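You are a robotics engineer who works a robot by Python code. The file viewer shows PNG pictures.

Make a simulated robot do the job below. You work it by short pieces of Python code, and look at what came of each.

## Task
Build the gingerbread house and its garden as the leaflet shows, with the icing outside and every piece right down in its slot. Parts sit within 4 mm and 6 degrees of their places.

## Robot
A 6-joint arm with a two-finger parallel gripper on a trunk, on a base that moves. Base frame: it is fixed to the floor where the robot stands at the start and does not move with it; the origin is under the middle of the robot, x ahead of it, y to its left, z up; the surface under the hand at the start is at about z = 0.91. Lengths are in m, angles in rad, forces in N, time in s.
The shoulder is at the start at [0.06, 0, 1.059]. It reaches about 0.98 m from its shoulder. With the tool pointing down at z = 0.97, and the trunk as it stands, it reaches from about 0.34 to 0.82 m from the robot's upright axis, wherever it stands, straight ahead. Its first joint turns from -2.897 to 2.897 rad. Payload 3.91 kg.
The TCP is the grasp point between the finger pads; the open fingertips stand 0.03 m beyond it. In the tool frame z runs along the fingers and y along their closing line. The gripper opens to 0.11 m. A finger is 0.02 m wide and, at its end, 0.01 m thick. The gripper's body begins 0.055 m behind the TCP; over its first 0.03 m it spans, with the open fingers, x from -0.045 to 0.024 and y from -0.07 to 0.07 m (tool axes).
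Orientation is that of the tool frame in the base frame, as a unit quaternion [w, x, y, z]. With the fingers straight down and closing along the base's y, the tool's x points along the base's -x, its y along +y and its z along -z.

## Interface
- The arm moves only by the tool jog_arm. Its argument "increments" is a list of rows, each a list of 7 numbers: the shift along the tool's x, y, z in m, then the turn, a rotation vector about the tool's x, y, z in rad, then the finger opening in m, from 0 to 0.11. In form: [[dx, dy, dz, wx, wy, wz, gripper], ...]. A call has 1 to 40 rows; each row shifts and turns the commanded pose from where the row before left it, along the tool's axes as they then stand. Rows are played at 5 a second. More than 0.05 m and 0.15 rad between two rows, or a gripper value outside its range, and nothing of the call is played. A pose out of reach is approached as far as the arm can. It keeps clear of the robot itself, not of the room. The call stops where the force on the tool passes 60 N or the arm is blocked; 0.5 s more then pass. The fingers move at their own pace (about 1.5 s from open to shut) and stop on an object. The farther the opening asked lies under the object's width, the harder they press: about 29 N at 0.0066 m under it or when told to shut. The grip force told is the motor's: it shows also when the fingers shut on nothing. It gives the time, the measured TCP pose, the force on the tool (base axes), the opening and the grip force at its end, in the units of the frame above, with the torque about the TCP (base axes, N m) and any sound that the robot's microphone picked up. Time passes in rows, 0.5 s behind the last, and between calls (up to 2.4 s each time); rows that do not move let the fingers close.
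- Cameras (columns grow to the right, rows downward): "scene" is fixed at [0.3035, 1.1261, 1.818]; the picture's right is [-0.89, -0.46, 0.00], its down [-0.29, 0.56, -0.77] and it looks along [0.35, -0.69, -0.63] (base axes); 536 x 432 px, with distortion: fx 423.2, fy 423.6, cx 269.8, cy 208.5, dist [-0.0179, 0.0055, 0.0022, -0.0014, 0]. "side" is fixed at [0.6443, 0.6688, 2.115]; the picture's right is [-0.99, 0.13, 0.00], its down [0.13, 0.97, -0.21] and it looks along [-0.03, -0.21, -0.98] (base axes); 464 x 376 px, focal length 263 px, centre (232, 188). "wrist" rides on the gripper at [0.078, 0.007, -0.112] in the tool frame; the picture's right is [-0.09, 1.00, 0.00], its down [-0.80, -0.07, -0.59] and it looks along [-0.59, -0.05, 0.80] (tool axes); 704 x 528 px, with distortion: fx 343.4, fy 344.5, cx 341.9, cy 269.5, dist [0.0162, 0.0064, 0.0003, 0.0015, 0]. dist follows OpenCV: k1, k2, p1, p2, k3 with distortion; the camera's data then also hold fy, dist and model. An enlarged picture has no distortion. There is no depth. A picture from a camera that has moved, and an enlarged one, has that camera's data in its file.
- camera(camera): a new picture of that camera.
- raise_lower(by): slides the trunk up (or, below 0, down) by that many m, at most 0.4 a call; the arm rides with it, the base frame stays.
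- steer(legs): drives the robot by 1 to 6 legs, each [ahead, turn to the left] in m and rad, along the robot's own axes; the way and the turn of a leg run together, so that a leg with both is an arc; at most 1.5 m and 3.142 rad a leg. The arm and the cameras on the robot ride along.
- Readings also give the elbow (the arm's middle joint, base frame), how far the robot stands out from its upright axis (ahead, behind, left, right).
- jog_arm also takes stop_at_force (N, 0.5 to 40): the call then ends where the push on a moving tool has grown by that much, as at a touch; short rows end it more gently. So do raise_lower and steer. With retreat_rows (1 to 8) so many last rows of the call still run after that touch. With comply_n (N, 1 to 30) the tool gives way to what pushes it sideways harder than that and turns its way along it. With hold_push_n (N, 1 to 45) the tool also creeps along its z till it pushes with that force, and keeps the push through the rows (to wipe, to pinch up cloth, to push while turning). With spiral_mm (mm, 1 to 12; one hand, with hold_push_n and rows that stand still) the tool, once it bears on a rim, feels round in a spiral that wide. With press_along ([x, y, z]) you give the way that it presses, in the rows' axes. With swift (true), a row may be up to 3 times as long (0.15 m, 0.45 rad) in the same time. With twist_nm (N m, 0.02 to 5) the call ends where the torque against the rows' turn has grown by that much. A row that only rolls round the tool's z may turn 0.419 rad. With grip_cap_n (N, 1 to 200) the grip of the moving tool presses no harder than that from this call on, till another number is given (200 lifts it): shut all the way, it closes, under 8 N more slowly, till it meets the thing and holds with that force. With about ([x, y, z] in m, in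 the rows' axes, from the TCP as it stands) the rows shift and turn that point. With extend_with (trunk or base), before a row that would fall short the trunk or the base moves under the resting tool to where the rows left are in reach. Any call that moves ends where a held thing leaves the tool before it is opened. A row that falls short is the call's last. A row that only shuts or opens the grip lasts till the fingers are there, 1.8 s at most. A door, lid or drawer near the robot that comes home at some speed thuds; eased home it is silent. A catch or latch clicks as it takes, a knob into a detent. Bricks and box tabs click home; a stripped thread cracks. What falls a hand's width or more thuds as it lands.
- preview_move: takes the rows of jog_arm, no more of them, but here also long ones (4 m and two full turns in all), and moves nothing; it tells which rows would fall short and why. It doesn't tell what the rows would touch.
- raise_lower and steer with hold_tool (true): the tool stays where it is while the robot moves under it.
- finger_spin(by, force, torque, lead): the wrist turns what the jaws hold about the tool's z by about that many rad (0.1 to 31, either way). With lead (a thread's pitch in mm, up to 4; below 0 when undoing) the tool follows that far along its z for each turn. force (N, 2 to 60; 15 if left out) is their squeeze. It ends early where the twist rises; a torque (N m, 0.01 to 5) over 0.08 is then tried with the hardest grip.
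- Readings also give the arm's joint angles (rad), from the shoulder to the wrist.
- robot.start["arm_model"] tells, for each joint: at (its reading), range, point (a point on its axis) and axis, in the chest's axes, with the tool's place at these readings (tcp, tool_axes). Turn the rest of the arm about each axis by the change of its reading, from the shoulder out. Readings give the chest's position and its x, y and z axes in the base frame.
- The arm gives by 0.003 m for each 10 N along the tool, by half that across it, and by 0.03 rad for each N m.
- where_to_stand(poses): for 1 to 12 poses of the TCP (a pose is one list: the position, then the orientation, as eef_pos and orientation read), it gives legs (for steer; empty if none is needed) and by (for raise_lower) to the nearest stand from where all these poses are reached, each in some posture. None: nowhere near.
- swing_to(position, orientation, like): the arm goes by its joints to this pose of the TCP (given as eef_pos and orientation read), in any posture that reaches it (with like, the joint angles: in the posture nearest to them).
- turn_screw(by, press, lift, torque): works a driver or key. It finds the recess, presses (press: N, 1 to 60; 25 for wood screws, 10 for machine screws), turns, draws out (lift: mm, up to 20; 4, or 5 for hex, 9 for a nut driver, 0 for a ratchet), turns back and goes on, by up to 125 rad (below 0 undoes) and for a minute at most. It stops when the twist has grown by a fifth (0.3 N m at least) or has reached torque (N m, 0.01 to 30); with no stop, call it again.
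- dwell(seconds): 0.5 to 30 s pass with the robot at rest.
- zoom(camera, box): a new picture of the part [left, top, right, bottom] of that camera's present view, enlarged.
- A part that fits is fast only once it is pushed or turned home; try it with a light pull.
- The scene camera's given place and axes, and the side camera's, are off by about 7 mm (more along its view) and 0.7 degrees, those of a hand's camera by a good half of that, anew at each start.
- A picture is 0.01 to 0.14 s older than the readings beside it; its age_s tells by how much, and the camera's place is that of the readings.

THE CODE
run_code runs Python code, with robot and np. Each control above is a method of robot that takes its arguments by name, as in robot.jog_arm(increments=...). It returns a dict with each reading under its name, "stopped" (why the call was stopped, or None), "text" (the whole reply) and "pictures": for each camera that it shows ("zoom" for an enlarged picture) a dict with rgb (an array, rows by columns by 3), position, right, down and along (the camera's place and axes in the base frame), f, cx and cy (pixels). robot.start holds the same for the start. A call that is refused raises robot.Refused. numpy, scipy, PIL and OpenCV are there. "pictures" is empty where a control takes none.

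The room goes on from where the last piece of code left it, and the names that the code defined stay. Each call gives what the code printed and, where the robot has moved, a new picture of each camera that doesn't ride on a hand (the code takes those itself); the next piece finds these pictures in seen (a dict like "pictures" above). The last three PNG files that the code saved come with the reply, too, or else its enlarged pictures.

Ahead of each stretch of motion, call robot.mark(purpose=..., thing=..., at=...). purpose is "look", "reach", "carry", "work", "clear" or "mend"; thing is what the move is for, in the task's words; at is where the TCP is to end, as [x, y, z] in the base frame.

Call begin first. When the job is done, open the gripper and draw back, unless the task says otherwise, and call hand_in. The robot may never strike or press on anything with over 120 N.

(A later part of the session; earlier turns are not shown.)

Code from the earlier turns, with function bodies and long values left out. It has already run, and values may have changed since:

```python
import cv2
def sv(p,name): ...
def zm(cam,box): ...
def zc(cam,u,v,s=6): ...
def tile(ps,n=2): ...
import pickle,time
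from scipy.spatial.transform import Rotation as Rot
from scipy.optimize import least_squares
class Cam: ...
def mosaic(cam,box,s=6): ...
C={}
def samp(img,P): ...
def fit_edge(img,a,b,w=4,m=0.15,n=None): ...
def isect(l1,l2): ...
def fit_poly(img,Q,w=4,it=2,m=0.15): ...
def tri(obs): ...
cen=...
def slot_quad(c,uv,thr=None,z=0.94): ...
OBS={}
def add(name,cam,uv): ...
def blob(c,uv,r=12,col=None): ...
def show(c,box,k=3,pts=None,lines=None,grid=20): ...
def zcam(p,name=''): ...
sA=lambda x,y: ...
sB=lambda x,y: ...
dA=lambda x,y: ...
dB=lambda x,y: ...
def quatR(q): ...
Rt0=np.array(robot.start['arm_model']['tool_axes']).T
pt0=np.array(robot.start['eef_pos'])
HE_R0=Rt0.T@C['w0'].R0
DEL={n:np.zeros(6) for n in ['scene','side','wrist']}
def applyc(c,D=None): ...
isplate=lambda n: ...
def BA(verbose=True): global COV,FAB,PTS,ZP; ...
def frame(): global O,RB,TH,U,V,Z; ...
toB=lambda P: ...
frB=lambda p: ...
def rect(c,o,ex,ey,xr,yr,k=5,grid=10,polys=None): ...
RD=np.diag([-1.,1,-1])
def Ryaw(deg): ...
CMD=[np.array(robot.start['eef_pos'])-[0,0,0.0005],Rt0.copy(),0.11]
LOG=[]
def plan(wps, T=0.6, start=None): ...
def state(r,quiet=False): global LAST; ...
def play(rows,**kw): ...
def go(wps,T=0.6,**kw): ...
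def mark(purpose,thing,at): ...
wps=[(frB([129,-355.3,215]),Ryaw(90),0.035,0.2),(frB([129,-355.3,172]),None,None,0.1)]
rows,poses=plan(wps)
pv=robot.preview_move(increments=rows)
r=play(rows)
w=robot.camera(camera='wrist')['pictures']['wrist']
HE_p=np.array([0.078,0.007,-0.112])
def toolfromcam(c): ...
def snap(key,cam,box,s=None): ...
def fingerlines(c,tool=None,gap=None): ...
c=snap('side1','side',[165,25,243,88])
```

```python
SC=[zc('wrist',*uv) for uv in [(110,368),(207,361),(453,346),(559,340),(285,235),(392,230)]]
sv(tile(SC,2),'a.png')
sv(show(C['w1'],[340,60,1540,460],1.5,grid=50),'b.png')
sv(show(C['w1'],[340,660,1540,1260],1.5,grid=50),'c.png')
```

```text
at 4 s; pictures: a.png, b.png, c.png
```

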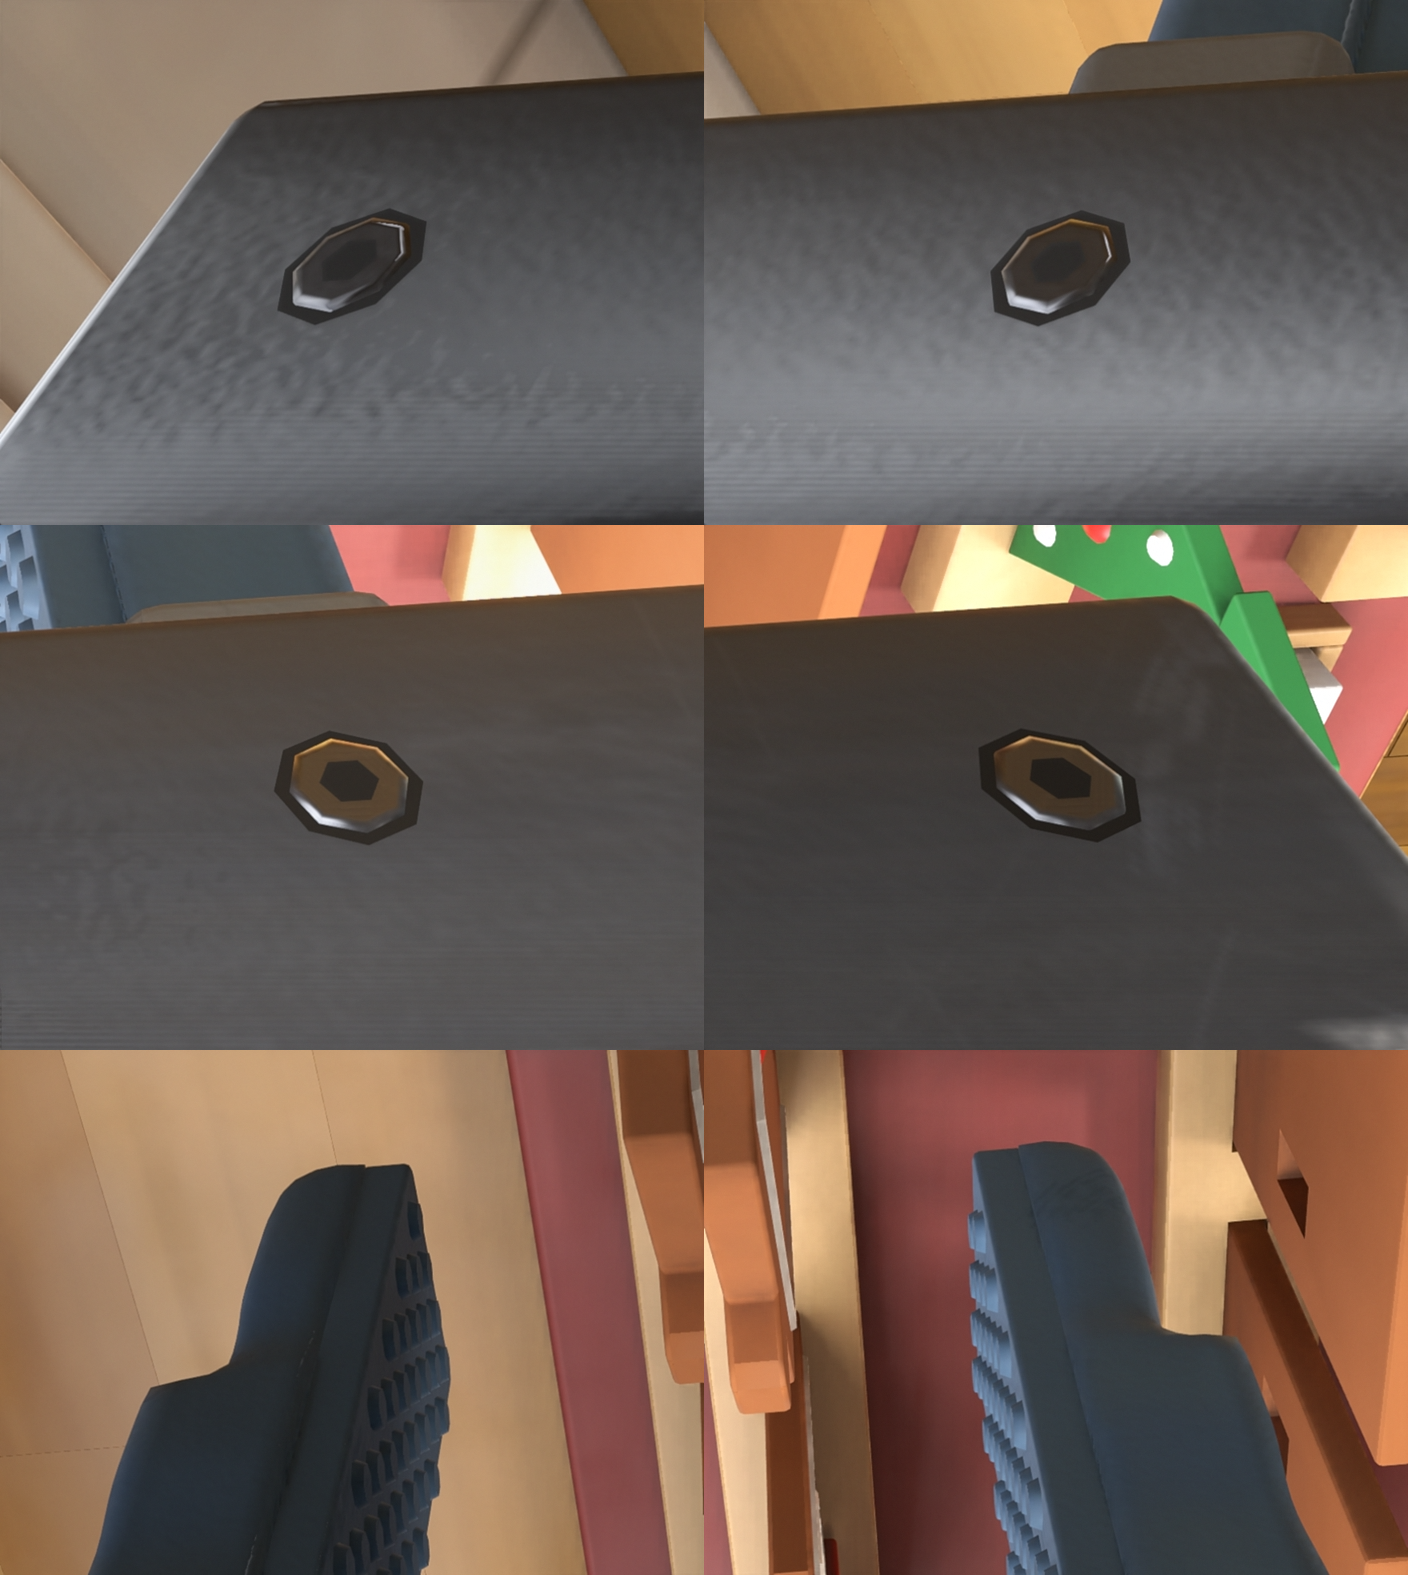

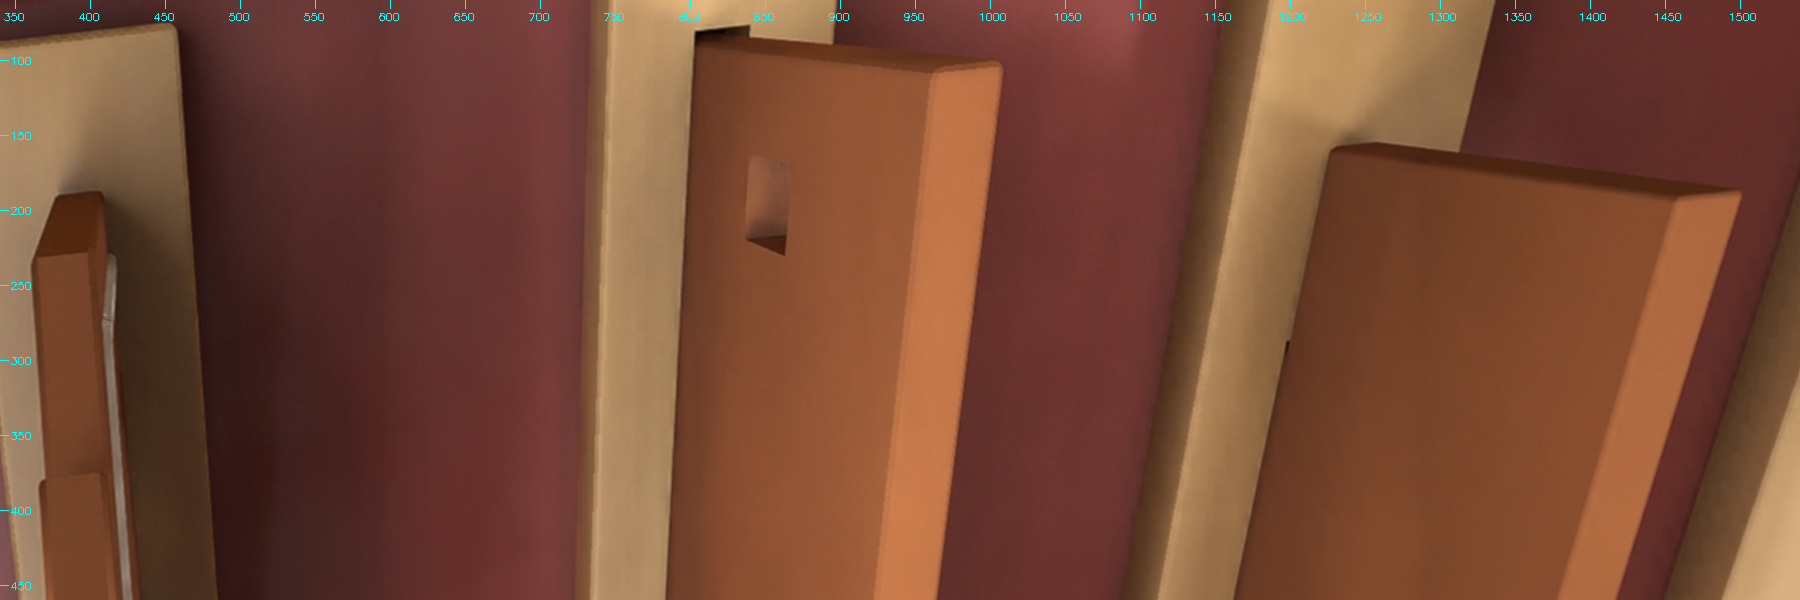

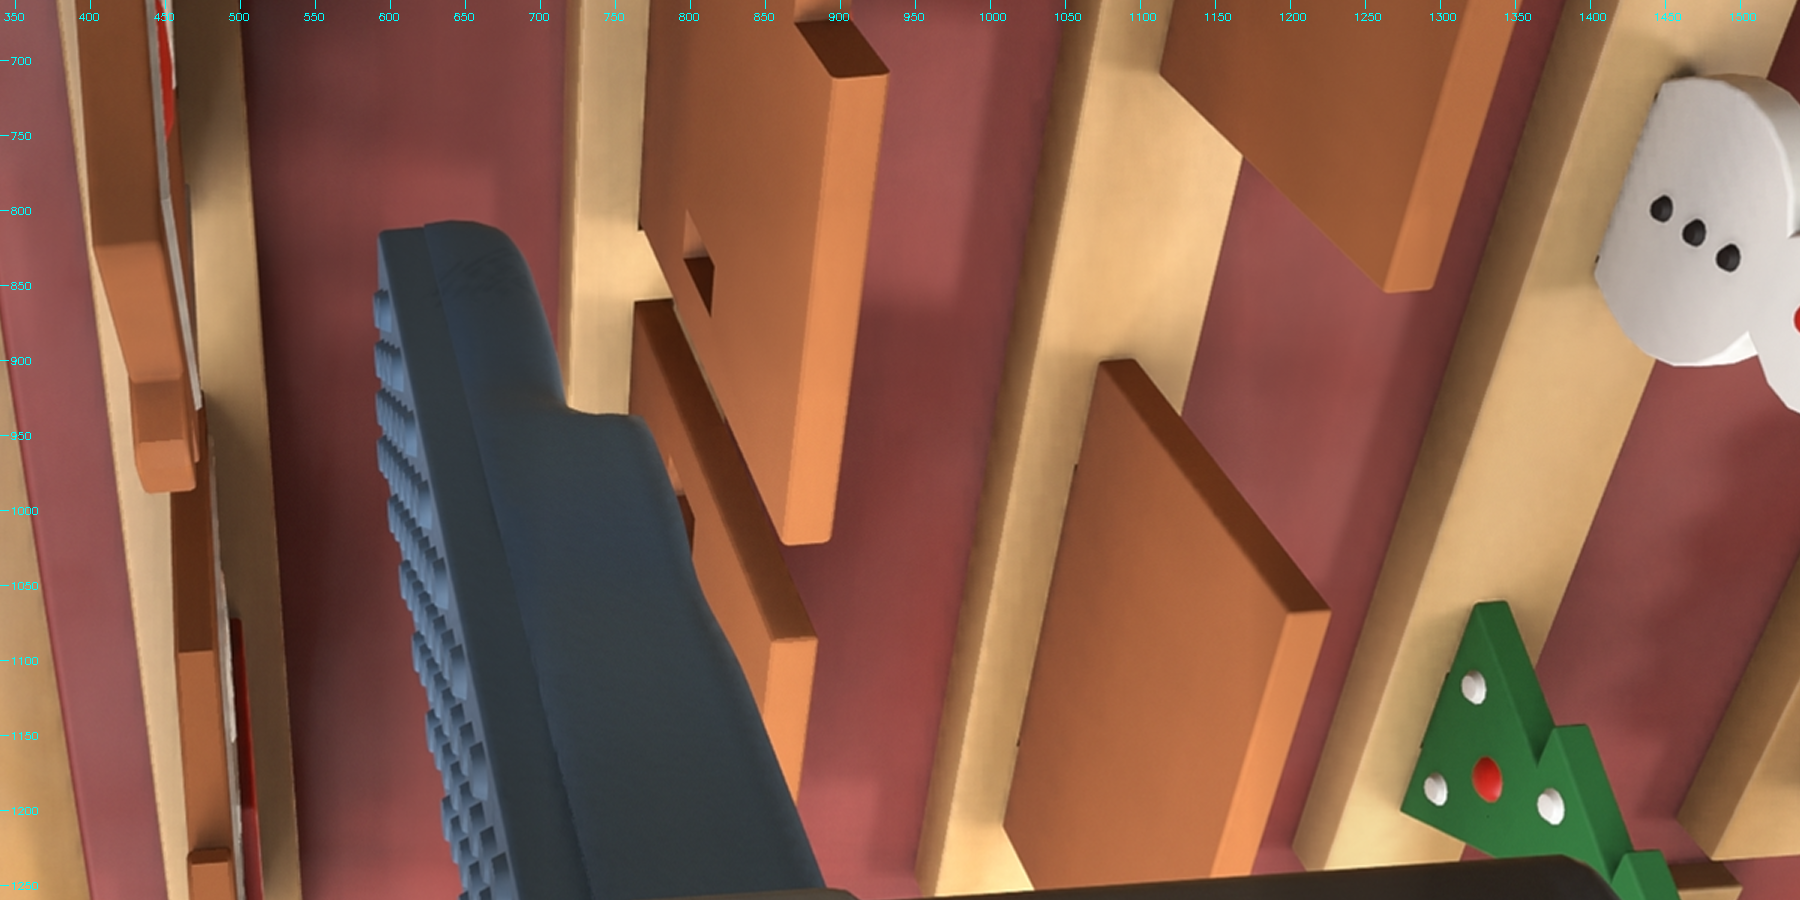

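```python
for k in ['scene0','side0','w0','fl','fr']: C[k].view=0; C[k].gap=0.11
for i,p in enumerate(SC): C[f'sc{i}']=zcam(p,'wrist'); C[f'sc{i}'].gap=0.0358
for k in ['w1','scene1','side1']+[f'sc{i}' for i in range(6)]: C[k].view=1
VIEW={0:dict(cam=toolfromcam(C['w0']),read=(pt0,quatR(robot.start['orientation'])),cmd=(pt0-[0,0,.0005],Rt0)),1:dict(cam=C['w1'].tool,read=C['w1'].read,cmd=(CMD[0].copy(),CMD[1].copy()))}
for k,uv in dict(R2tR=(1008.5,101),R2tL=(894,1021),R1tR=(885,1084.5),W2tR=(1501,187),W2tL=(1295,852.5),W2bR=(1260,154.5),W1tR=(1227.5,1066),G2eR=(401,227.5),G2apex=(446,821),G1apex=(494.5,1225),G1eR=(481,1093),T2bL=(1612,337)).items(): add(k,'w1',uv)
HF=[('fl',(405,94),'tip',1,-1),('fl',(479,310),'tip',-1,-1),('fr',(261,106),'tip',1,1),('fr',(230,335),'tip',-1,1),('scene0',sB(1229,149),'tip',1,-1),
('sc4',(410,113),'tip',1,-1),('sc5',(268,102),'tip',1,1),('scene1',(233.3,270.3),'tip',-1,-1),('scene1',(253,258),'tip',1,-1),('scene1',(289.3,294),'tip',-1,1),('side1',(201,268.3),'tip',-1,-1),
('sc0',(352,266),'s2',1,-1),('sc1',(356,268),'s1',1,-1),('sc2',(349,262),'s1',1,1),('sc3',(356,260),'s2',1,1),
('scene1',(197.7,110.7),'s2',-1,-1),('scene1',(305.7,152.3),'s1',-1,1),('scene1',(338,165),'s2',-1,1),
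('side1',(143.3,191.3),'s2',-1,-1),('side1',(174,195),'s1',-1,-1),('side1',(247,203.3),'s1',-1,1),('side1',(278,206.7),'s2',-1,1)]
HP=np.array([.0098,.0295,.001,.02,.035,.057,-.066])
def hfp(hp,t,sx,sy,gap):
    if t=='tip': return np.array([sx*hp[0],sy*(gap/2+hp[2]),hp[1]])
    return np.array([sx*hp[3],sy*(hp[4] if t=='s1' else hp[5]),hp[6]])
rv=lambda x:Rot.from_rotvec(x).as_matrix()
def heye(d=None):
    d=DEL['wrist'] if d is None else d
    return HE_p+HE_R0@d[:3],HE_R0@rv(d[3:])
def settool(c,p,R,d=None):
    hp_,hR=heye(d); c.pos=p+R@hp_; c.R=R@hR; c.tool=(p,R)
def BA(sp=0.0005,sr=0.002,verbose=True):
    global PTS,ZP,HP,COV
    names=[n for n in OBS if len(OBS[n])>=2]
    P0=np.array([PTS[n] if n in PTS else tri([(C[c],uv) for c,uv in OBS[n].items()])[0] for n in names])
    pl=np.array([isplate(n) for n in names]); by={}
    for i,n in enumerate(names):
        for c,uv in OBS[n].items(): by.setdefault(c,[]).append((i,*uv,(0.35 if pl[i] else 0.6)*(2.5 if C[c].name=='wrist' else 1)))
    by={c:np.array(v) for c,v in by.items()}; vs=list(VIEW); nv=len(vs); used=set(by)|{f[0] for f in HF}; o=26+6*nv
    def res(x):
        D=dict(scene=x[:6],side=x[6:12],wrist=x[12:18]); zp=x[18]; hp=x[19:26]; E=x[26:o].reshape(-1,6); P=x[o:].reshape(-1,3); r=[]
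        for v,e in zip(vs,E):
            p,R=VIEW[v]['cam']; p=p+e[:3]; R=rv(e[3:])@R; VIEW[v]['fit']=(p,R)
            r+= [e[:3]/sp,e[3:]/sr,(p-VIEW[v]['read'][0])/sp,Rot.from_matrix(R@VIEW[v]['read'][1].T).as_rotvec()/sr]
        for k in used:
            c=C[k]
            if c.name=='wrist': settool(c,*VIEW[c.view]['fit'],D['wrist'])
            else: applyc(c,D); c.tool=VIEW[c.view]['fit']
        for c,v in by.items(): r.append(((C[c].proj(P[v[:,0].astype(int)])-v[:,1:3])/v[:,3:4]).ravel())
        r.append((P[pl,2]-zp)/0.0001)
        for c,uv,t,sx,sy in HF:
            p,R=C[c].tool; r.append((C[c].proj(p+R@hfp(hp,t,sx,sy,C[c].gap))-uv)/((3 if C[c].name=='wrist' else 1.2)*(1 if t=='tip' else 0.5)))
        r.append([(hp[0]-0.0098)/0.0005,(hp[1]-0.0295)/0.001,(hp[2]-0.001)/0.001])
        for n,s in [('scene',1),('side',1),('wrist',.55)]: r.append(D[n]/(s*np.array([.007,.007,.012,.012,.012,.012])))
        return np.concatenate(r)
    x0=np.r_[DEL['scene'],DEL['side'],DEL['wrist'],ZP,HP,np.zeros(6*nv),P0.ravel()]
    s=least_squares(res,x0,x_scale=0.001,max_nfev=8)
    x=s.x; r=res(x); DEL.update(scene=x[:6],side=x[6:12],wrist=x[12:18]); ZP=x[18]; HP=x[19:26]; PTS=dict(zip(names,x[o:].reshape(-1,3)))
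    COV=np.linalg.inv(s.jac.T@s.jac); sd=np.sqrt(np.diag(COV))
    print('rms',np.sqrt((r**2).mean()),'ZP',ZP,'HP',HP*1000,'sd pt',sd[o:o+3]*1000,'sd wrist',sd[12:18]*1000); print(DEL); frame()
    for n in names:
        for c,uv in OBS[n].items():
            e=C[c].proj(PTS[n])-uv
            if np.linalg.norm(e)>(3 if C[c].name=='wrist' else 1.3): print('  big',n,c,e)
    if verbose:
      for c,uv,t,sx,sy in HF:
        p,R=C[c].tool; print(c,t,(C[c].proj(p+R@hfp(HP,t,sx,sy,C[c].gap))-uv).round(1),end='; ')
    print()
    for v in vs:
        p,R=VIEW[v]['fit']; print('view',v,toB(p).round(2),*[(k,((p-VIEW[v][k][0])@RB*1000).round(2),(Rot.from_matrix(R@VIEW[v][k][1].T).as_rotvec()@RB*1000).round(1)) for k in ('cam','read')])
t=time.time(); BA(); print(time.time()-t, heye()[0])
def report():
    for k in cen:
        Q=toB([PTS[f'{k}{i}'] for i in range(4)]); print(k,Q.mean(0).round(2),((Q[1]+Q[2]-Q[0]-Q[3])[0]/2).round(2),((Q[3]+Q[2]-Q[0]-Q[1])[1]/2).round(2))
    for n in PTS:
        if n[:-1] not in cen: print(n,toB(PTS[n]).round(1),end='; ')
report()
```

```text
rms 3.033767918495561 ZP 0.9409260010377328 HP [ 10.0521  29.3802   1.5084  24.0938  25.8566  47.1127 -65.5112] sd pt [0.464  0.4596 1.1284] sd wrist [0.0989 0.6321 0.8882 1.4754 0.8454 0.6509]
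{'scene': array([-0.0022,  0.0082, -0.0064, -0.0191,  0.0126, -0.0098]), 'side': array([-0.0007, -0.003 , -0.0021,  0.0019,  0.003 , -0.0059]), 'wrist': array([ 0.0003, -0.0026, -0.0026, -0.0122,  0.0077,  0.0061])}
TH -14.38370882923437 O [0.6323 0.2737 0.9409]
  big G1apex scene0 [16.0751 22.7911]
  big G1apex side0 [ -0.8395 -14.9248]
  big G1apex w1 [-41.9385  38.3835]
  big G1eR scene0 [-2.1184 -1.741 ]
  big G1eR w1 [ 5.9567 -3.9078]
  big R1tR scene0 [-0.6399 -1.2654]
  big R1tR side0 [0.0553 1.5162]
  big R2tL scene0 [-0.7318 -1.0746]
  big W1tR scene0 [-0.9387 -0.9757]
  big W1tR side0 [0.2549 1.3534]
  big W2tL side0 [0.2013 1.6681]
  big W2bR scene0 [-1.9535  0.2318]
  big W2bR w1 [ 3.4532 -2.2416]
  big T2bL scene0 [-1.6946 -0.161 ]
  big T2bL w0 [4.3674 2.2159]
  big T2bL w1 [ 4.5511 -4.0799]
fl tip [3.6 0.7]; fl tip [ 4.8 -1.7]; fr tip [-1.4 -0.1]; fr tip [-0.9  0.7]; scene0 tip [-1.4  2.4]; sc4 tip [-4.1  1.1]; sc5 tip [ 6.2 -0.8]; scene1 tip [-1.1 -2.3]; scene1 tip [-0.4 -2.6]; scene1 tip [-0.9 -2. ]; side1 tip [0.2 1.4]; sc0 s2 [2.1 0.1]; sc1 s1 [ 0.3 -0.5]; sc2 s1 [-0.1 -0.2]; sc3 s2 [-0.3 -1.4]; scene1 s2 [-2.5 -4. ]; scene1 s1 [-0.2 -2.5]; scene1 s2 [ 0.8 -2.2]; side1 s2 [-2.2  0. ]; side1 s1 [-1.9  0. ]; side1 s1 [0.6 0.6]; side1 s2 [0.7 0.9]; 
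view 0 [-217.04 -130.48  273.31] ('cam', array([-0.15, -0.05, -1.26]), array([-0.7,  7.7,  2.4])) ('read', array([-0.18,  0.05, -1.86]), array([1.2, 8.2, 2.5]))
view 1 [ 129.76 -358.76  176.13] ('cam', array([-0.21,  0.23,  1.49]), array([ 4.1, -4.7, -2.8])) ('read', array([ 0.55, -0.25,  1.66]), array([ 3.8, -1.8, -3.2]))
0.9002950191497803 [ 0.0816  0.0076 -0.1125]
back [55.24  0.01 -0.  ] 5.94 80.9
front [-55.23  -0.04   0.  ] 5.96 80.87
sideR [ -0.03 -57.25  -0.01] 60.79 5.95
sideL [ 0.02 57.28  0.  ] 60.86 5.97
treeR [-95.43 -86.47  -0.  ] 5.98 16.61
snow [-108.42   32.08    0.01] 5.96 26.72
treeL [-95.35  86.35   0.01] 5.95 16.59
fenceR [-150.6   -66.37    0.  ] 5.99 48.76
fenceL [-150.62   66.18    0.01] 5.96 48.78
plate0 [-165.5 -115.2    0. ]; plate1 [  85.1 -115.2   -0. ]; plate2 [ 85.1 115.4  -0. ]; plate3 [-165.6  115.6    0. ]; G1apex [ 137.9 -241.3   89.7]; G1apexB [ 133.6 -210.   123.7]; G1eL [ 128.1 -149.5   64.3]; G1bL [ 128.  -150.    -5.7]; G1eR [ 128.1 -267.1   66.2]; G2apex [ 127.9 -358.6  125.5]; G2eL [ 127.6 -299.1   64.9]; G2bL [ 127.7 -299.9   -5.3]; G2eR [ 128.  -418.8   64.7]; R1tL [  52.5 -140.7   82.7]; R1tR [  52.4 -274.8   83.9]; R1nR [  53.  -217.4   83. ]; R1nL [  53.1 -200.6   81.4]; R2tL [  52.2 -289.4   83.8]; R2tR [  52.3 -426.5   82.8]; W1tL [ -22.7 -157.8   63.5]; W1tR [ -23.2 -257.5   65.5]; W2tL [ -23.2 -306.4   65.4]; W2tR [ -23.3 -408.9   64.5]; W2bL [ -22.9 -308.4   -4.9]; W2bR [ -23.3 -408.5   -3.7]; W1bL [ -23.  -157.9   -4.8]; T1bL [ -98.2 -154.3   -5.1]; T1y [ -98.6 -178.9   54.8]; T1r [ -98.7 -178.9   14. ]; T2bL [ -98.1 -372.5   -3.7]; Snose [ -98.9 -283.9   39.2]; Sb3 [ -99.  -283.9    5.2]; rk5L [-183.5 -133.6   -5.6]; rk5Lb [-157.9 -133.9   -6.9]; rk4L [-108.7 -133.6   -5. ]; rk4Lb [ -82.7 -133.8   -5.9]; matFR [-200.2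 -437.9  -17.8];
at 4 s; pictures: none, as the robot has not moved
```

```python
del OBS['G1apex']['w1']; del PTS['G1apex']
BA(); print(heye()[0]); report()
```

```text
rms 0.42137817855556925 ZP 0.9408090727870527 HP [  9.803   29.2998   0.7667  22.9392  25.2409  46.0231 -64.4555] sd pt [0.4669 0.4587 1.1274] sd wrist [0.0967 0.6315 0.888  1.4867 0.8458 0.6497]
{'scene': array([-0.0007,  0.0087, -0.0029, -0.0183,  0.0116, -0.0088]), 'side': array([-0.0015, -0.001 ,  0.0035,  0.0045,  0.0031, -0.0056]), 'wrist': array([ 0.0002, -0.0011,  0.0005, -0.0016,  0.0086,  0.005 ])}
TH -14.40564055496573 O [0.6328 0.2728 0.9408]
fl tip [-0.6 -0.3]; fl tip [-0.6 -2.6]; fr tip [ 0.7 -0.3]; fr tip [1.7 0.2]; scene0 tip [ 0.1 -0.9]; sc4 tip [ 0.5 -0.2]; sc5 tip [-0.  -0.7]; scene1 tip [0.7 0.1]; scene1 tip [ 0.9 -0.1]; scene1 tip [-1.  -0.8]; side1 tip [1.8 1.3]; sc0 s2 [0.  0.5]; sc1 s1 [ 0.2 -0.1]; sc2 s1 [0.  0.5]; sc3 s2 [-0.2 -0.6]; scene1 s2 [-0.5  0.1]; scene1 s1 [-0.3  0. ]; scene1 s2 [ 0.  -0.1]; side1 s2 [-0.1  0.2]; side1 s1 [-0.4 -0.1]; side1 s1 [ 0.4 -0. ]; side1 s2 [-0.2  0. ]; 
view 0 [-217.57 -129.87  274.95] ('cam', array([-0.06, -0.05,  0.26]), array([-0.2, -1.1, -0.6])) ('read', array([-0.09,  0.06, -0.34]), array([ 1.7, -0.6, -0.5]))
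view 1 [ 129.15 -358.02  174.74] ('cam', array([-0.3 ,  0.22, -0.02]), array([ 0.5, -1.8,  0.5])) ('read', array([ 0.46, -0.25,  0.15]), array([0.1, 1.1, 0.1]))
[ 0.0786  0.0073 -0.111 ]
back [55.09 -0.01 -0.  ] 5.92 80.66
front [-55.09  -0.01   0.  ] 5.94 80.62
sideR [ -0.03 -57.08  -0.  ] 60.64 5.93
sideL [ 0.02 57.1  -0.  ] 60.7 5.96
treeR [-95.18 -86.16   0.  ] 5.96 16.56
snow [-108.16   32.04    0.  ] 5.94 26.65
treeL [-95.13  86.15   0.  ] 5.94 16.54
fenceR [-150.21  -66.09    0.01] 5.97 48.62
fenceL [-150.27   66.06   -0.  ] 5.94 48.64
plate0 [-165.1 -114.8   -0. ]; plate1 [  84.9 -114.9   -0. ]; plate2 [ 84.9 115.1  -0. ]; plate3 [-165.2  115.3    0. ]; G1apex [ 127.6 -208.4  124.5]; G1apexB [ 132.7 -208.6  124.3]; G1eL [ 127.3 -148.4   64.9]; G1bL [ 127.4 -149.    -4.9]; G1eR [ 127.6 -267.9   64.5]; G2apex [ 127.3 -358.1  124.8]; G2eL [ 127.  -297.7   65.5]; G2bL [ 127.2 -298.6   -4.6]; G2eR [ 127.5 -418.    64.5]; R1tL [  52.  -139.7   83.1]; R1tR [  52.4 -275.8   82.1]; R1nR [  52.5 -216.2   83.4]; R1nL [  52.7 -199.5   81.8]; R2tL [  52.2 -290.2   82.2]; R2tR [  52.4 -425.8   82.3]; W1tL [ -22.7 -157.1   63.5]; W1tR [ -22.8 -258.9   63.4]; W2tL [ -22.8 -307.3   63.7]; W2tR [ -22.9 -408.9   63.5]; W2bL [ -22.9 -307.4   -4.6]; W2bR [ -23.  -409.2   -4.6]; W1bL [ -22.9 -157.4   -4.8]; T1bL [ -97.9 -153.8   -5.1]; T1y [ -98.5 -178.2   54.8]; T1r [ -98.4 -178.3   14. ]; T2bL [ -97.8 -373.5   -5.1]; Snose [ -98.7 -283.1   39.1]; Sb3 [ -98.7 -283.1    5.1]; rk5L [-183.1 -133.1   -5.6]; rk5Lb [-157.4 -133.4   -6.9]; rk4L [-108.4 -133.1   -4.9]; rk4Lb [ -82.5 -133.4   -5.8]; matFR [-199.6 -437.4  -18.5];
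at 4 s; pictures: none, as the robot has not moved
```

```python
def est():
    w=zcam(robot.camera(camera='wrist')['pictures']['wrist'],'wrist'); pc,Rc=toolfromcam(w); pr,Rr=np.array(LAST['eef_pos']),quatR(LAST['orientation'])
    p=(pc+pr)/2; R=Rot.from_matrix([Rc,Rr]).mean().as_matrix()
    print('   est',toB(p).round(2),'vs cmd',((p-CMD[0])@RB*1000).round(2),(Rot.from_matrix(R@CMD[1].T).as_rotvec()@RB*1000).round(1),' cam-read',((pc-pr)@RB*1000).round(2),(Rot.from_matrix(Rc@Rr.T).as_rotvec()@RB*1000).round(1))
    return p,R
def sync(pose): CMD[0],CMD[1]=pose[0].copy(),pose[1].copy()
sync(VIEW[1]['fit'])
go([(frB([129.85,-358.1,124]),Ryaw(90),0.018,0.08)],T=0.4); e=est()
c=snap('w2','wrist',[230,0,704,330]); settool(c,*e)
sv(show(c,[0,0,c.img.shape[1],c.img.shape[0]],1,[c.proj(P) for P in PTS.values()],grid=100),'a.png')
```

```text
t 5.2 B [ 126.5  -357.3   123.29] err [-3.35  0.8  -0.71] rot mrad [-0.4  2.8  0.4] F [-0.2 -0.   0.9] M [ 0.01  0.   -0.03] gap 0.0192 0.1 stopped None
    {"joints allow a turn about the tool's z of": [4.363, -1.396]}
   est [ 126.9  -357.2   122.89] vs cmd [-2.95  0.9  -1.11] [-0.9  1.5  0.8]  cam-read [ 0.81  0.2  -0.81] [-1.  -2.6  0.8]
w2 tool from cam [ 127.31 -357.1   122.48] vs cmd [-2.54  1.   -1.52] [-1.4  0.2  1.2] read-cam [-0.81 -0.2   0.81]
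at 5 s; pictures: scene, side, a.png
```

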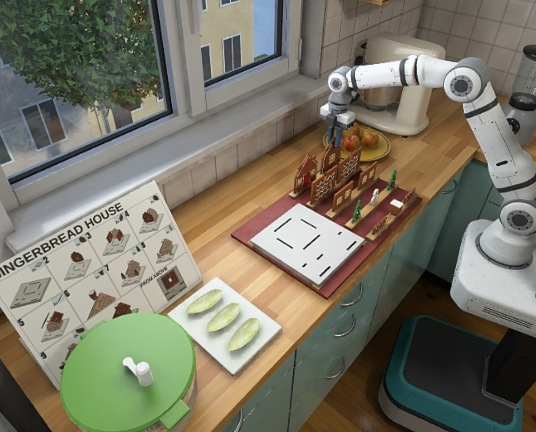

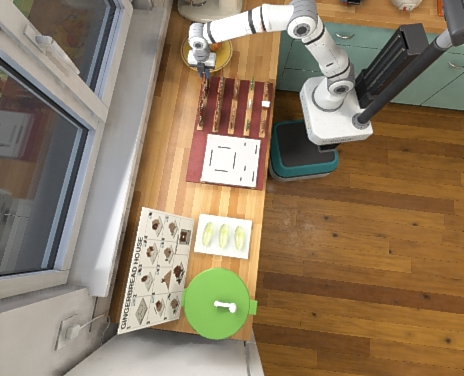

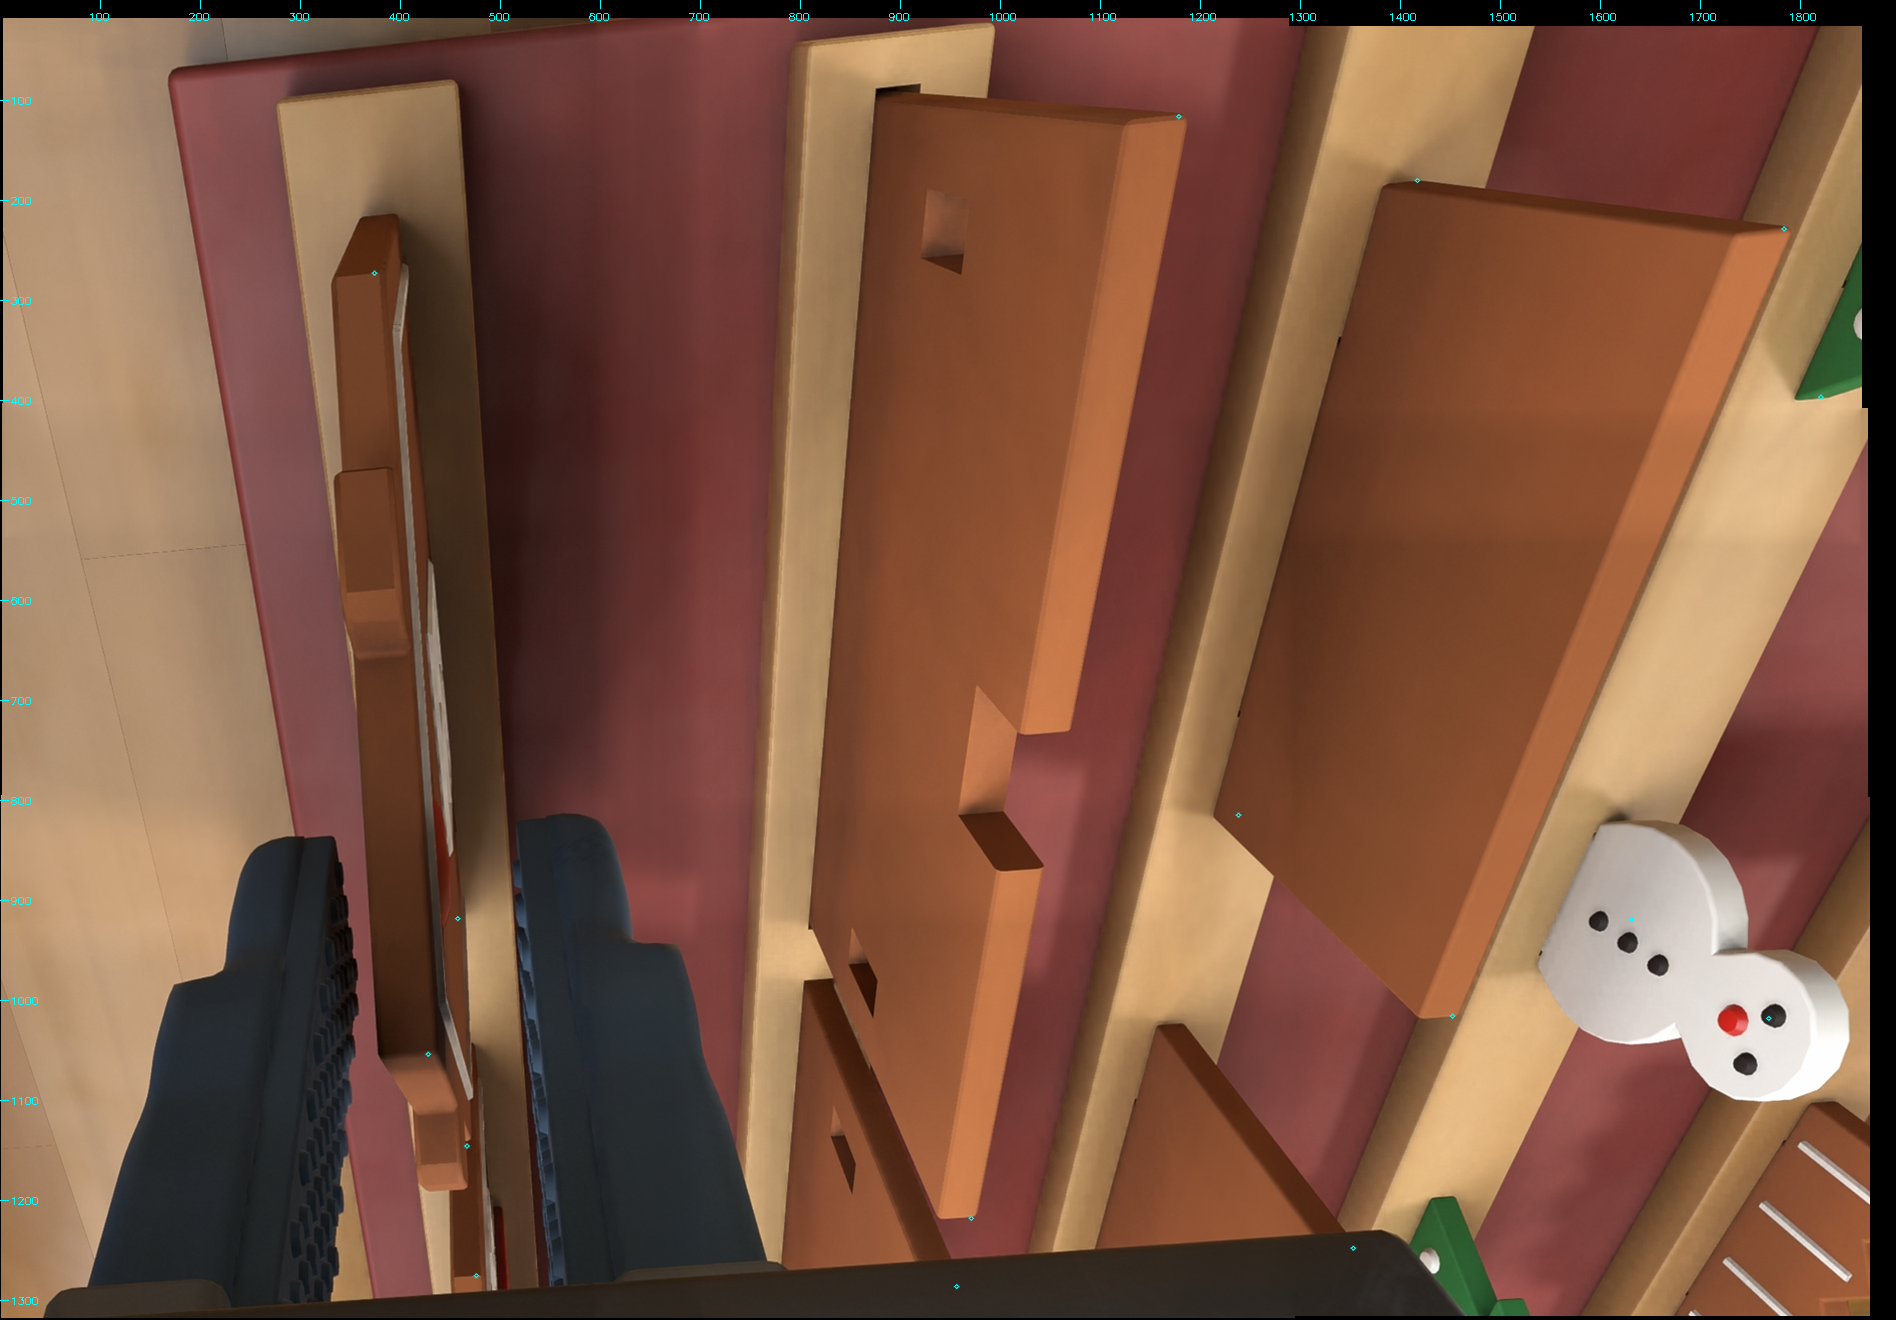

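```python
AM=robot.start['arm_model']; JI=[0,1,3,4,5,6]; CH0=np.array(robot.start['chest position'])
def FK(q):
    p=np.array(AM['tcp']); R=np.array(AM['tool_axes']).T
    for j,a in reversed(list(zip(JI,q))):
        ax=np.array(AM['axis'][j]); ax=ax/np.linalg.norm(ax); o=np.array(AM['point'][j]); M=rv(ax*(a-AM['at'][j])); p=o+M@(p-o); R=M@R
    return p+CH0,R
def IK(p,R,q0):
    f=lambda q:(lambda a:np.r_[a[0]-p,0.3*Rot.from_matrix(a[1]@R.T).as_rotvec()])(FK(q))
    return least_squares(f,q0,xtol=1e-12,ftol=1e-12,gtol=1e-12).x
def chain(n=None):
    p,R=pt0-[0,0,.0005],Rt0.copy(); out=[]
    for rows,kw,r in LOG[:n]:
        for w in rows: p=p+R@np.array(w[:3]); R=R@rv(w[3:6])
        out.append((p,R))
    return out
def newview(*keys):
    v=max(VIEW)+1; c=C[keys[0]]; VIEW[v]=dict(cam=toolfromcam(c) if c.name=='wrist' else c.tool,read=c.read,cmd=(CMD[0].copy(),CMD[1].copy()),log=len(LOG))
    for k in keys: C[k].view=v
    return v
newview('w2'); VIEW[1]['log']=1
for k,uv in dict(R2tR=(1187,117),R2tL=(975,1217),W2tR=(1790,228),W2tL=(1455,1016),W2bR=(1421,180),G2eR=(380,272),G2apex=(434,1052),T2bL=(1825,397)).items(): add(k,'w2',uv)
BA(verbose=False)
ch=chain()
for v in (1,2):
    n=VIEW[v]['log']; r=LOG[n-1][2]; qr=np.array(r['joint angles'])[JI]; qc=IK(*ch[n-1],qr); qa=IK(*VIEW[v]['fit'],qr)
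    print(v,'qc',qc,'\n  act-cmd',((qa-qc)*1000).round(1),'read-cmd',((qr-qc)*1000).round(1),'pos',((VIEW[v]['fit'][0]-ch[n-1][0])@RB*1000).round(2),'FKread',toB(FK(qr)[0]).round(2),r['chest position'],r['chest axes'])
```

```text
rms 0.42497256089866625 ZP 0.9408936250032807 HP [  9.7988  29.2928   0.75    22.929   25.2312  46.0051 -64.4263] sd pt [0.429  0.4172 1.1056] sd wrist [0.0922 0.629  0.8799 1.4544 0.8026 0.6415]
{'scene': array([-0.0009,  0.0086, -0.0022, -0.0184,  0.0119, -0.0087]), 'side': array([-0.0016, -0.001 ,  0.0041,  0.0046,  0.0033, -0.0053]), 'wrist': array([ 0.0002, -0.0011,  0.0005, -0.0016,  0.0085,  0.005 ])}
TH -14.420698979227833 O [0.6326 0.2727 0.9409]

view 0 [-217.43 -129.81  274.85] ('cam', array([-0.09, -0.06,  0.24]), array([-0.3, -1. , -0.8])) ('read', array([-0.12,  0.05, -0.36]), array([ 1.7, -0.5, -0.7]))
view 1 [ 129.1  -357.85  174.63] ('cam', array([-0.58,  0.22, -0.05]), array([ 0.4, -1.6,  0.2])) ('read', array([ 0.19, -0.25,  0.12]), array([ 0.1,  1.3, -0.2]))
view 2 [ 127.44 -357.02  122.84] ('cam', array([-0.1 , -0.09,  0.45]), array([ 0.7,  1.1, -0.1])) ('read', array([ 0.71,  0.11, -0.36]), array([-0.4, -1.5,  0.7]))
1 qc [ 0.1709  0.5709  1.2507 -0.      1.32   -1.4891] 
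  act-cmd [ 3.4  2.5 -7.9  3.1  6.8 -1.2] read-cmd [ 4.1  5.1 -9.7  3.   5.  -1.9] pos [ 0.91 -1.41  1.34] FKread [ 130.11 -358.21  173.71] [0.0015, 0.0002, 1.0581] [[1.0, 0.0, -0.0002], [0.0, 1.0, 0.0], [0.0002, 0.0, 1.0]]
2 qc [ 0.1704  0.6016  1.3382 -0.0033  1.2006 -1.4912] 
  act-cmd [ 1.2 -2.9  4.1  2.6  1.4 -0.6] read-cmd [-1.4 -1.6  1.8  3.3  0.4  2.2] pos [-1.52 -0.36  0.29] FKread [ 128.2  -355.24  122.89] [0.0015, 0.0003, 1.0581] [[1.0, 0.0, -0.0002], [0.0, 1.0, -0.0001], [0.0002, 0.0001, 1.0]]
at 5 s; pictures: none, as the robot has not moved
```

```python
sync(chain()[-1]); print(toB(CMD[0]))
def still(n,g=None): return [[0,0,0,0,0,0,CMD[2] if g is None else g]]*n
rows,_=plan([(frB([130.3,-358.1,123.0]),Ryaw(90),0.0125,0.02)],T=0.1)
play(rows+still(2,0.0125)); e=est()
```

```text
[ 128.9646 -356.6662  122.5512]
t 5.9 B [ 129.96 -358.47  123.31] err [-0.34 -0.37  0.31] rot mrad [-0.4  2.8  0.7] F [-0.8  0.5 -0.8] M [ 0.03 -0.03  0.  ] gap 0.0129 0.1 stopped None
    {'mean force': [-0.35, -0.22, 0.22], "joints allow a turn about the tool's z of": [4.363, -1.396]}
   est [ 129.38 -357.82  123.32] vs cmd [-0.92  0.28  0.32] [-0.8  0.6  0.7]  cam-read [-1.17  1.3   0.02] [-0.8 -4.4  0.1]
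at 6 s; pictures: scene, side
```

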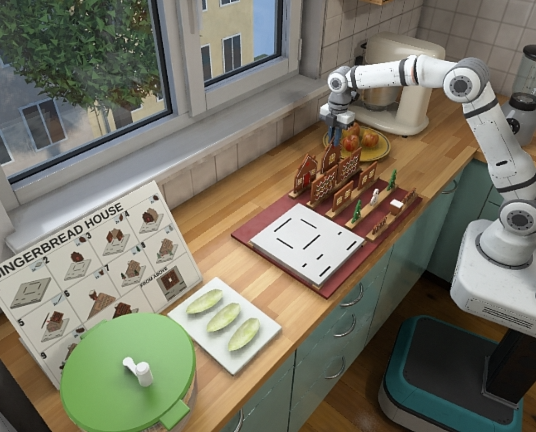

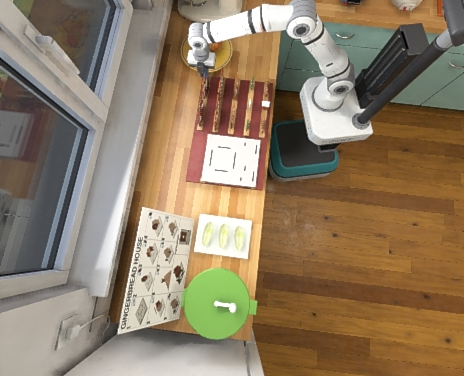

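```python
sv(np.vstack([rect(C['w0'],[-97.8,0,0],[0,1,0],[0,0,1],(-140,-440),(85,-15),k=6),rect(C['w0'],[-172.8,0,0],[0,1,0],[0,0,1],(-140,-440),(50,-15),k=6)]),'a.png')
sv(np.vstack([rect(C['scene0'],[-97.8,0,0],[0,1,0],[0,0,1],(-140,-440),(85,-15),k=6),rect(C['scene0'],[-172.8,0,0],[0,1,0],[0,0,1],(-140,-440),(50,-15),k=6)]),'b.png')
report()
```

```text
back [55.06 -0.01 -0.  ] 5.92 80.62
front [-55.06  -0.01   0.  ] 5.94 80.58
sideR [ -0.03 -57.05  -0.  ] 60.6 5.93
sideL [ 0.02 57.07 -0.  ] 60.67 5.95
treeR [-95.12 -86.12   0.  ] 5.96 16.56
snow [-108.1    32.02    0.  ] 5.94 26.63
treeL [-95.07  86.11   0.  ] 5.94 16.53
fenceR [-150.13  -66.06    0.01] 5.97 48.59
fenceL [-150.18   66.02   -0.  ] 5.94 48.61
plate0 [-165.  -114.8   -0. ]; plate1 [  84.9 -114.8   -0. ]; plate2 [ 84.8 115.1  -0. ]; plate3 [-165.1  115.2    0. ]; G1apex [ 127.5 -208.3  124.4]; G1apexB [ 132.6 -208.5  124.2]; G1eL [ 127.2 -148.3   64.9]; G1bL [ 127.3 -149.    -5. ]; G1eR [ 127.6 -267.8   64.4]; G2apex [ 127.3 -358.   124.6]; G2eL [ 126.9 -297.5   65.5]; G2bL [ 127.1 -298.5   -4.6]; G2eR [ 127.4 -417.8   64.4]; R1tL [  52.  -139.7   83. ]; R1tR [  52.4 -275.6   82. ]; R1nR [  52.5 -216.1   83.3]; R1nL [  52.6 -199.4   81.8]; R2tL [  52.2 -290.1   82.1]; R2tR [  52.3 -425.5   82.3]; W1tL [ -22.7 -157.1   63.4]; W1tR [ -22.8 -258.8   63.4]; W2tL [ -22.7 -307.1   63.7]; W2tR [ -22.9 -408.7   63.5]; W2bL [ -22.9 -307.3   -4.6]; W2bR [ -23.  -409.    -4.6]; W1bL [ -22.9 -157.3   -4.8]; T1bL [ -97.9 -153.7   -5.1]; T1y [ -98.4 -178.1   54.8]; T1r [ -98.4 -178.2   14. ]; T2bL [ -97.7 -373.3   -5. ]; Snose [ -98.6 -282.9   39.1]; Sb3 [ -98.7 -283.     5.1]; rk5L [-183.  -133.    -5.6]; rk5Lb [-157.3 -133.4   -6.9]; rk4L [-108.3 -133.1   -4.9]; rk4Lb [ -82.5 -133.3   -5.8]; matFR [-199.5 -437.2  -18.4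];
at 6 s; pictures: a.png, b.png
```

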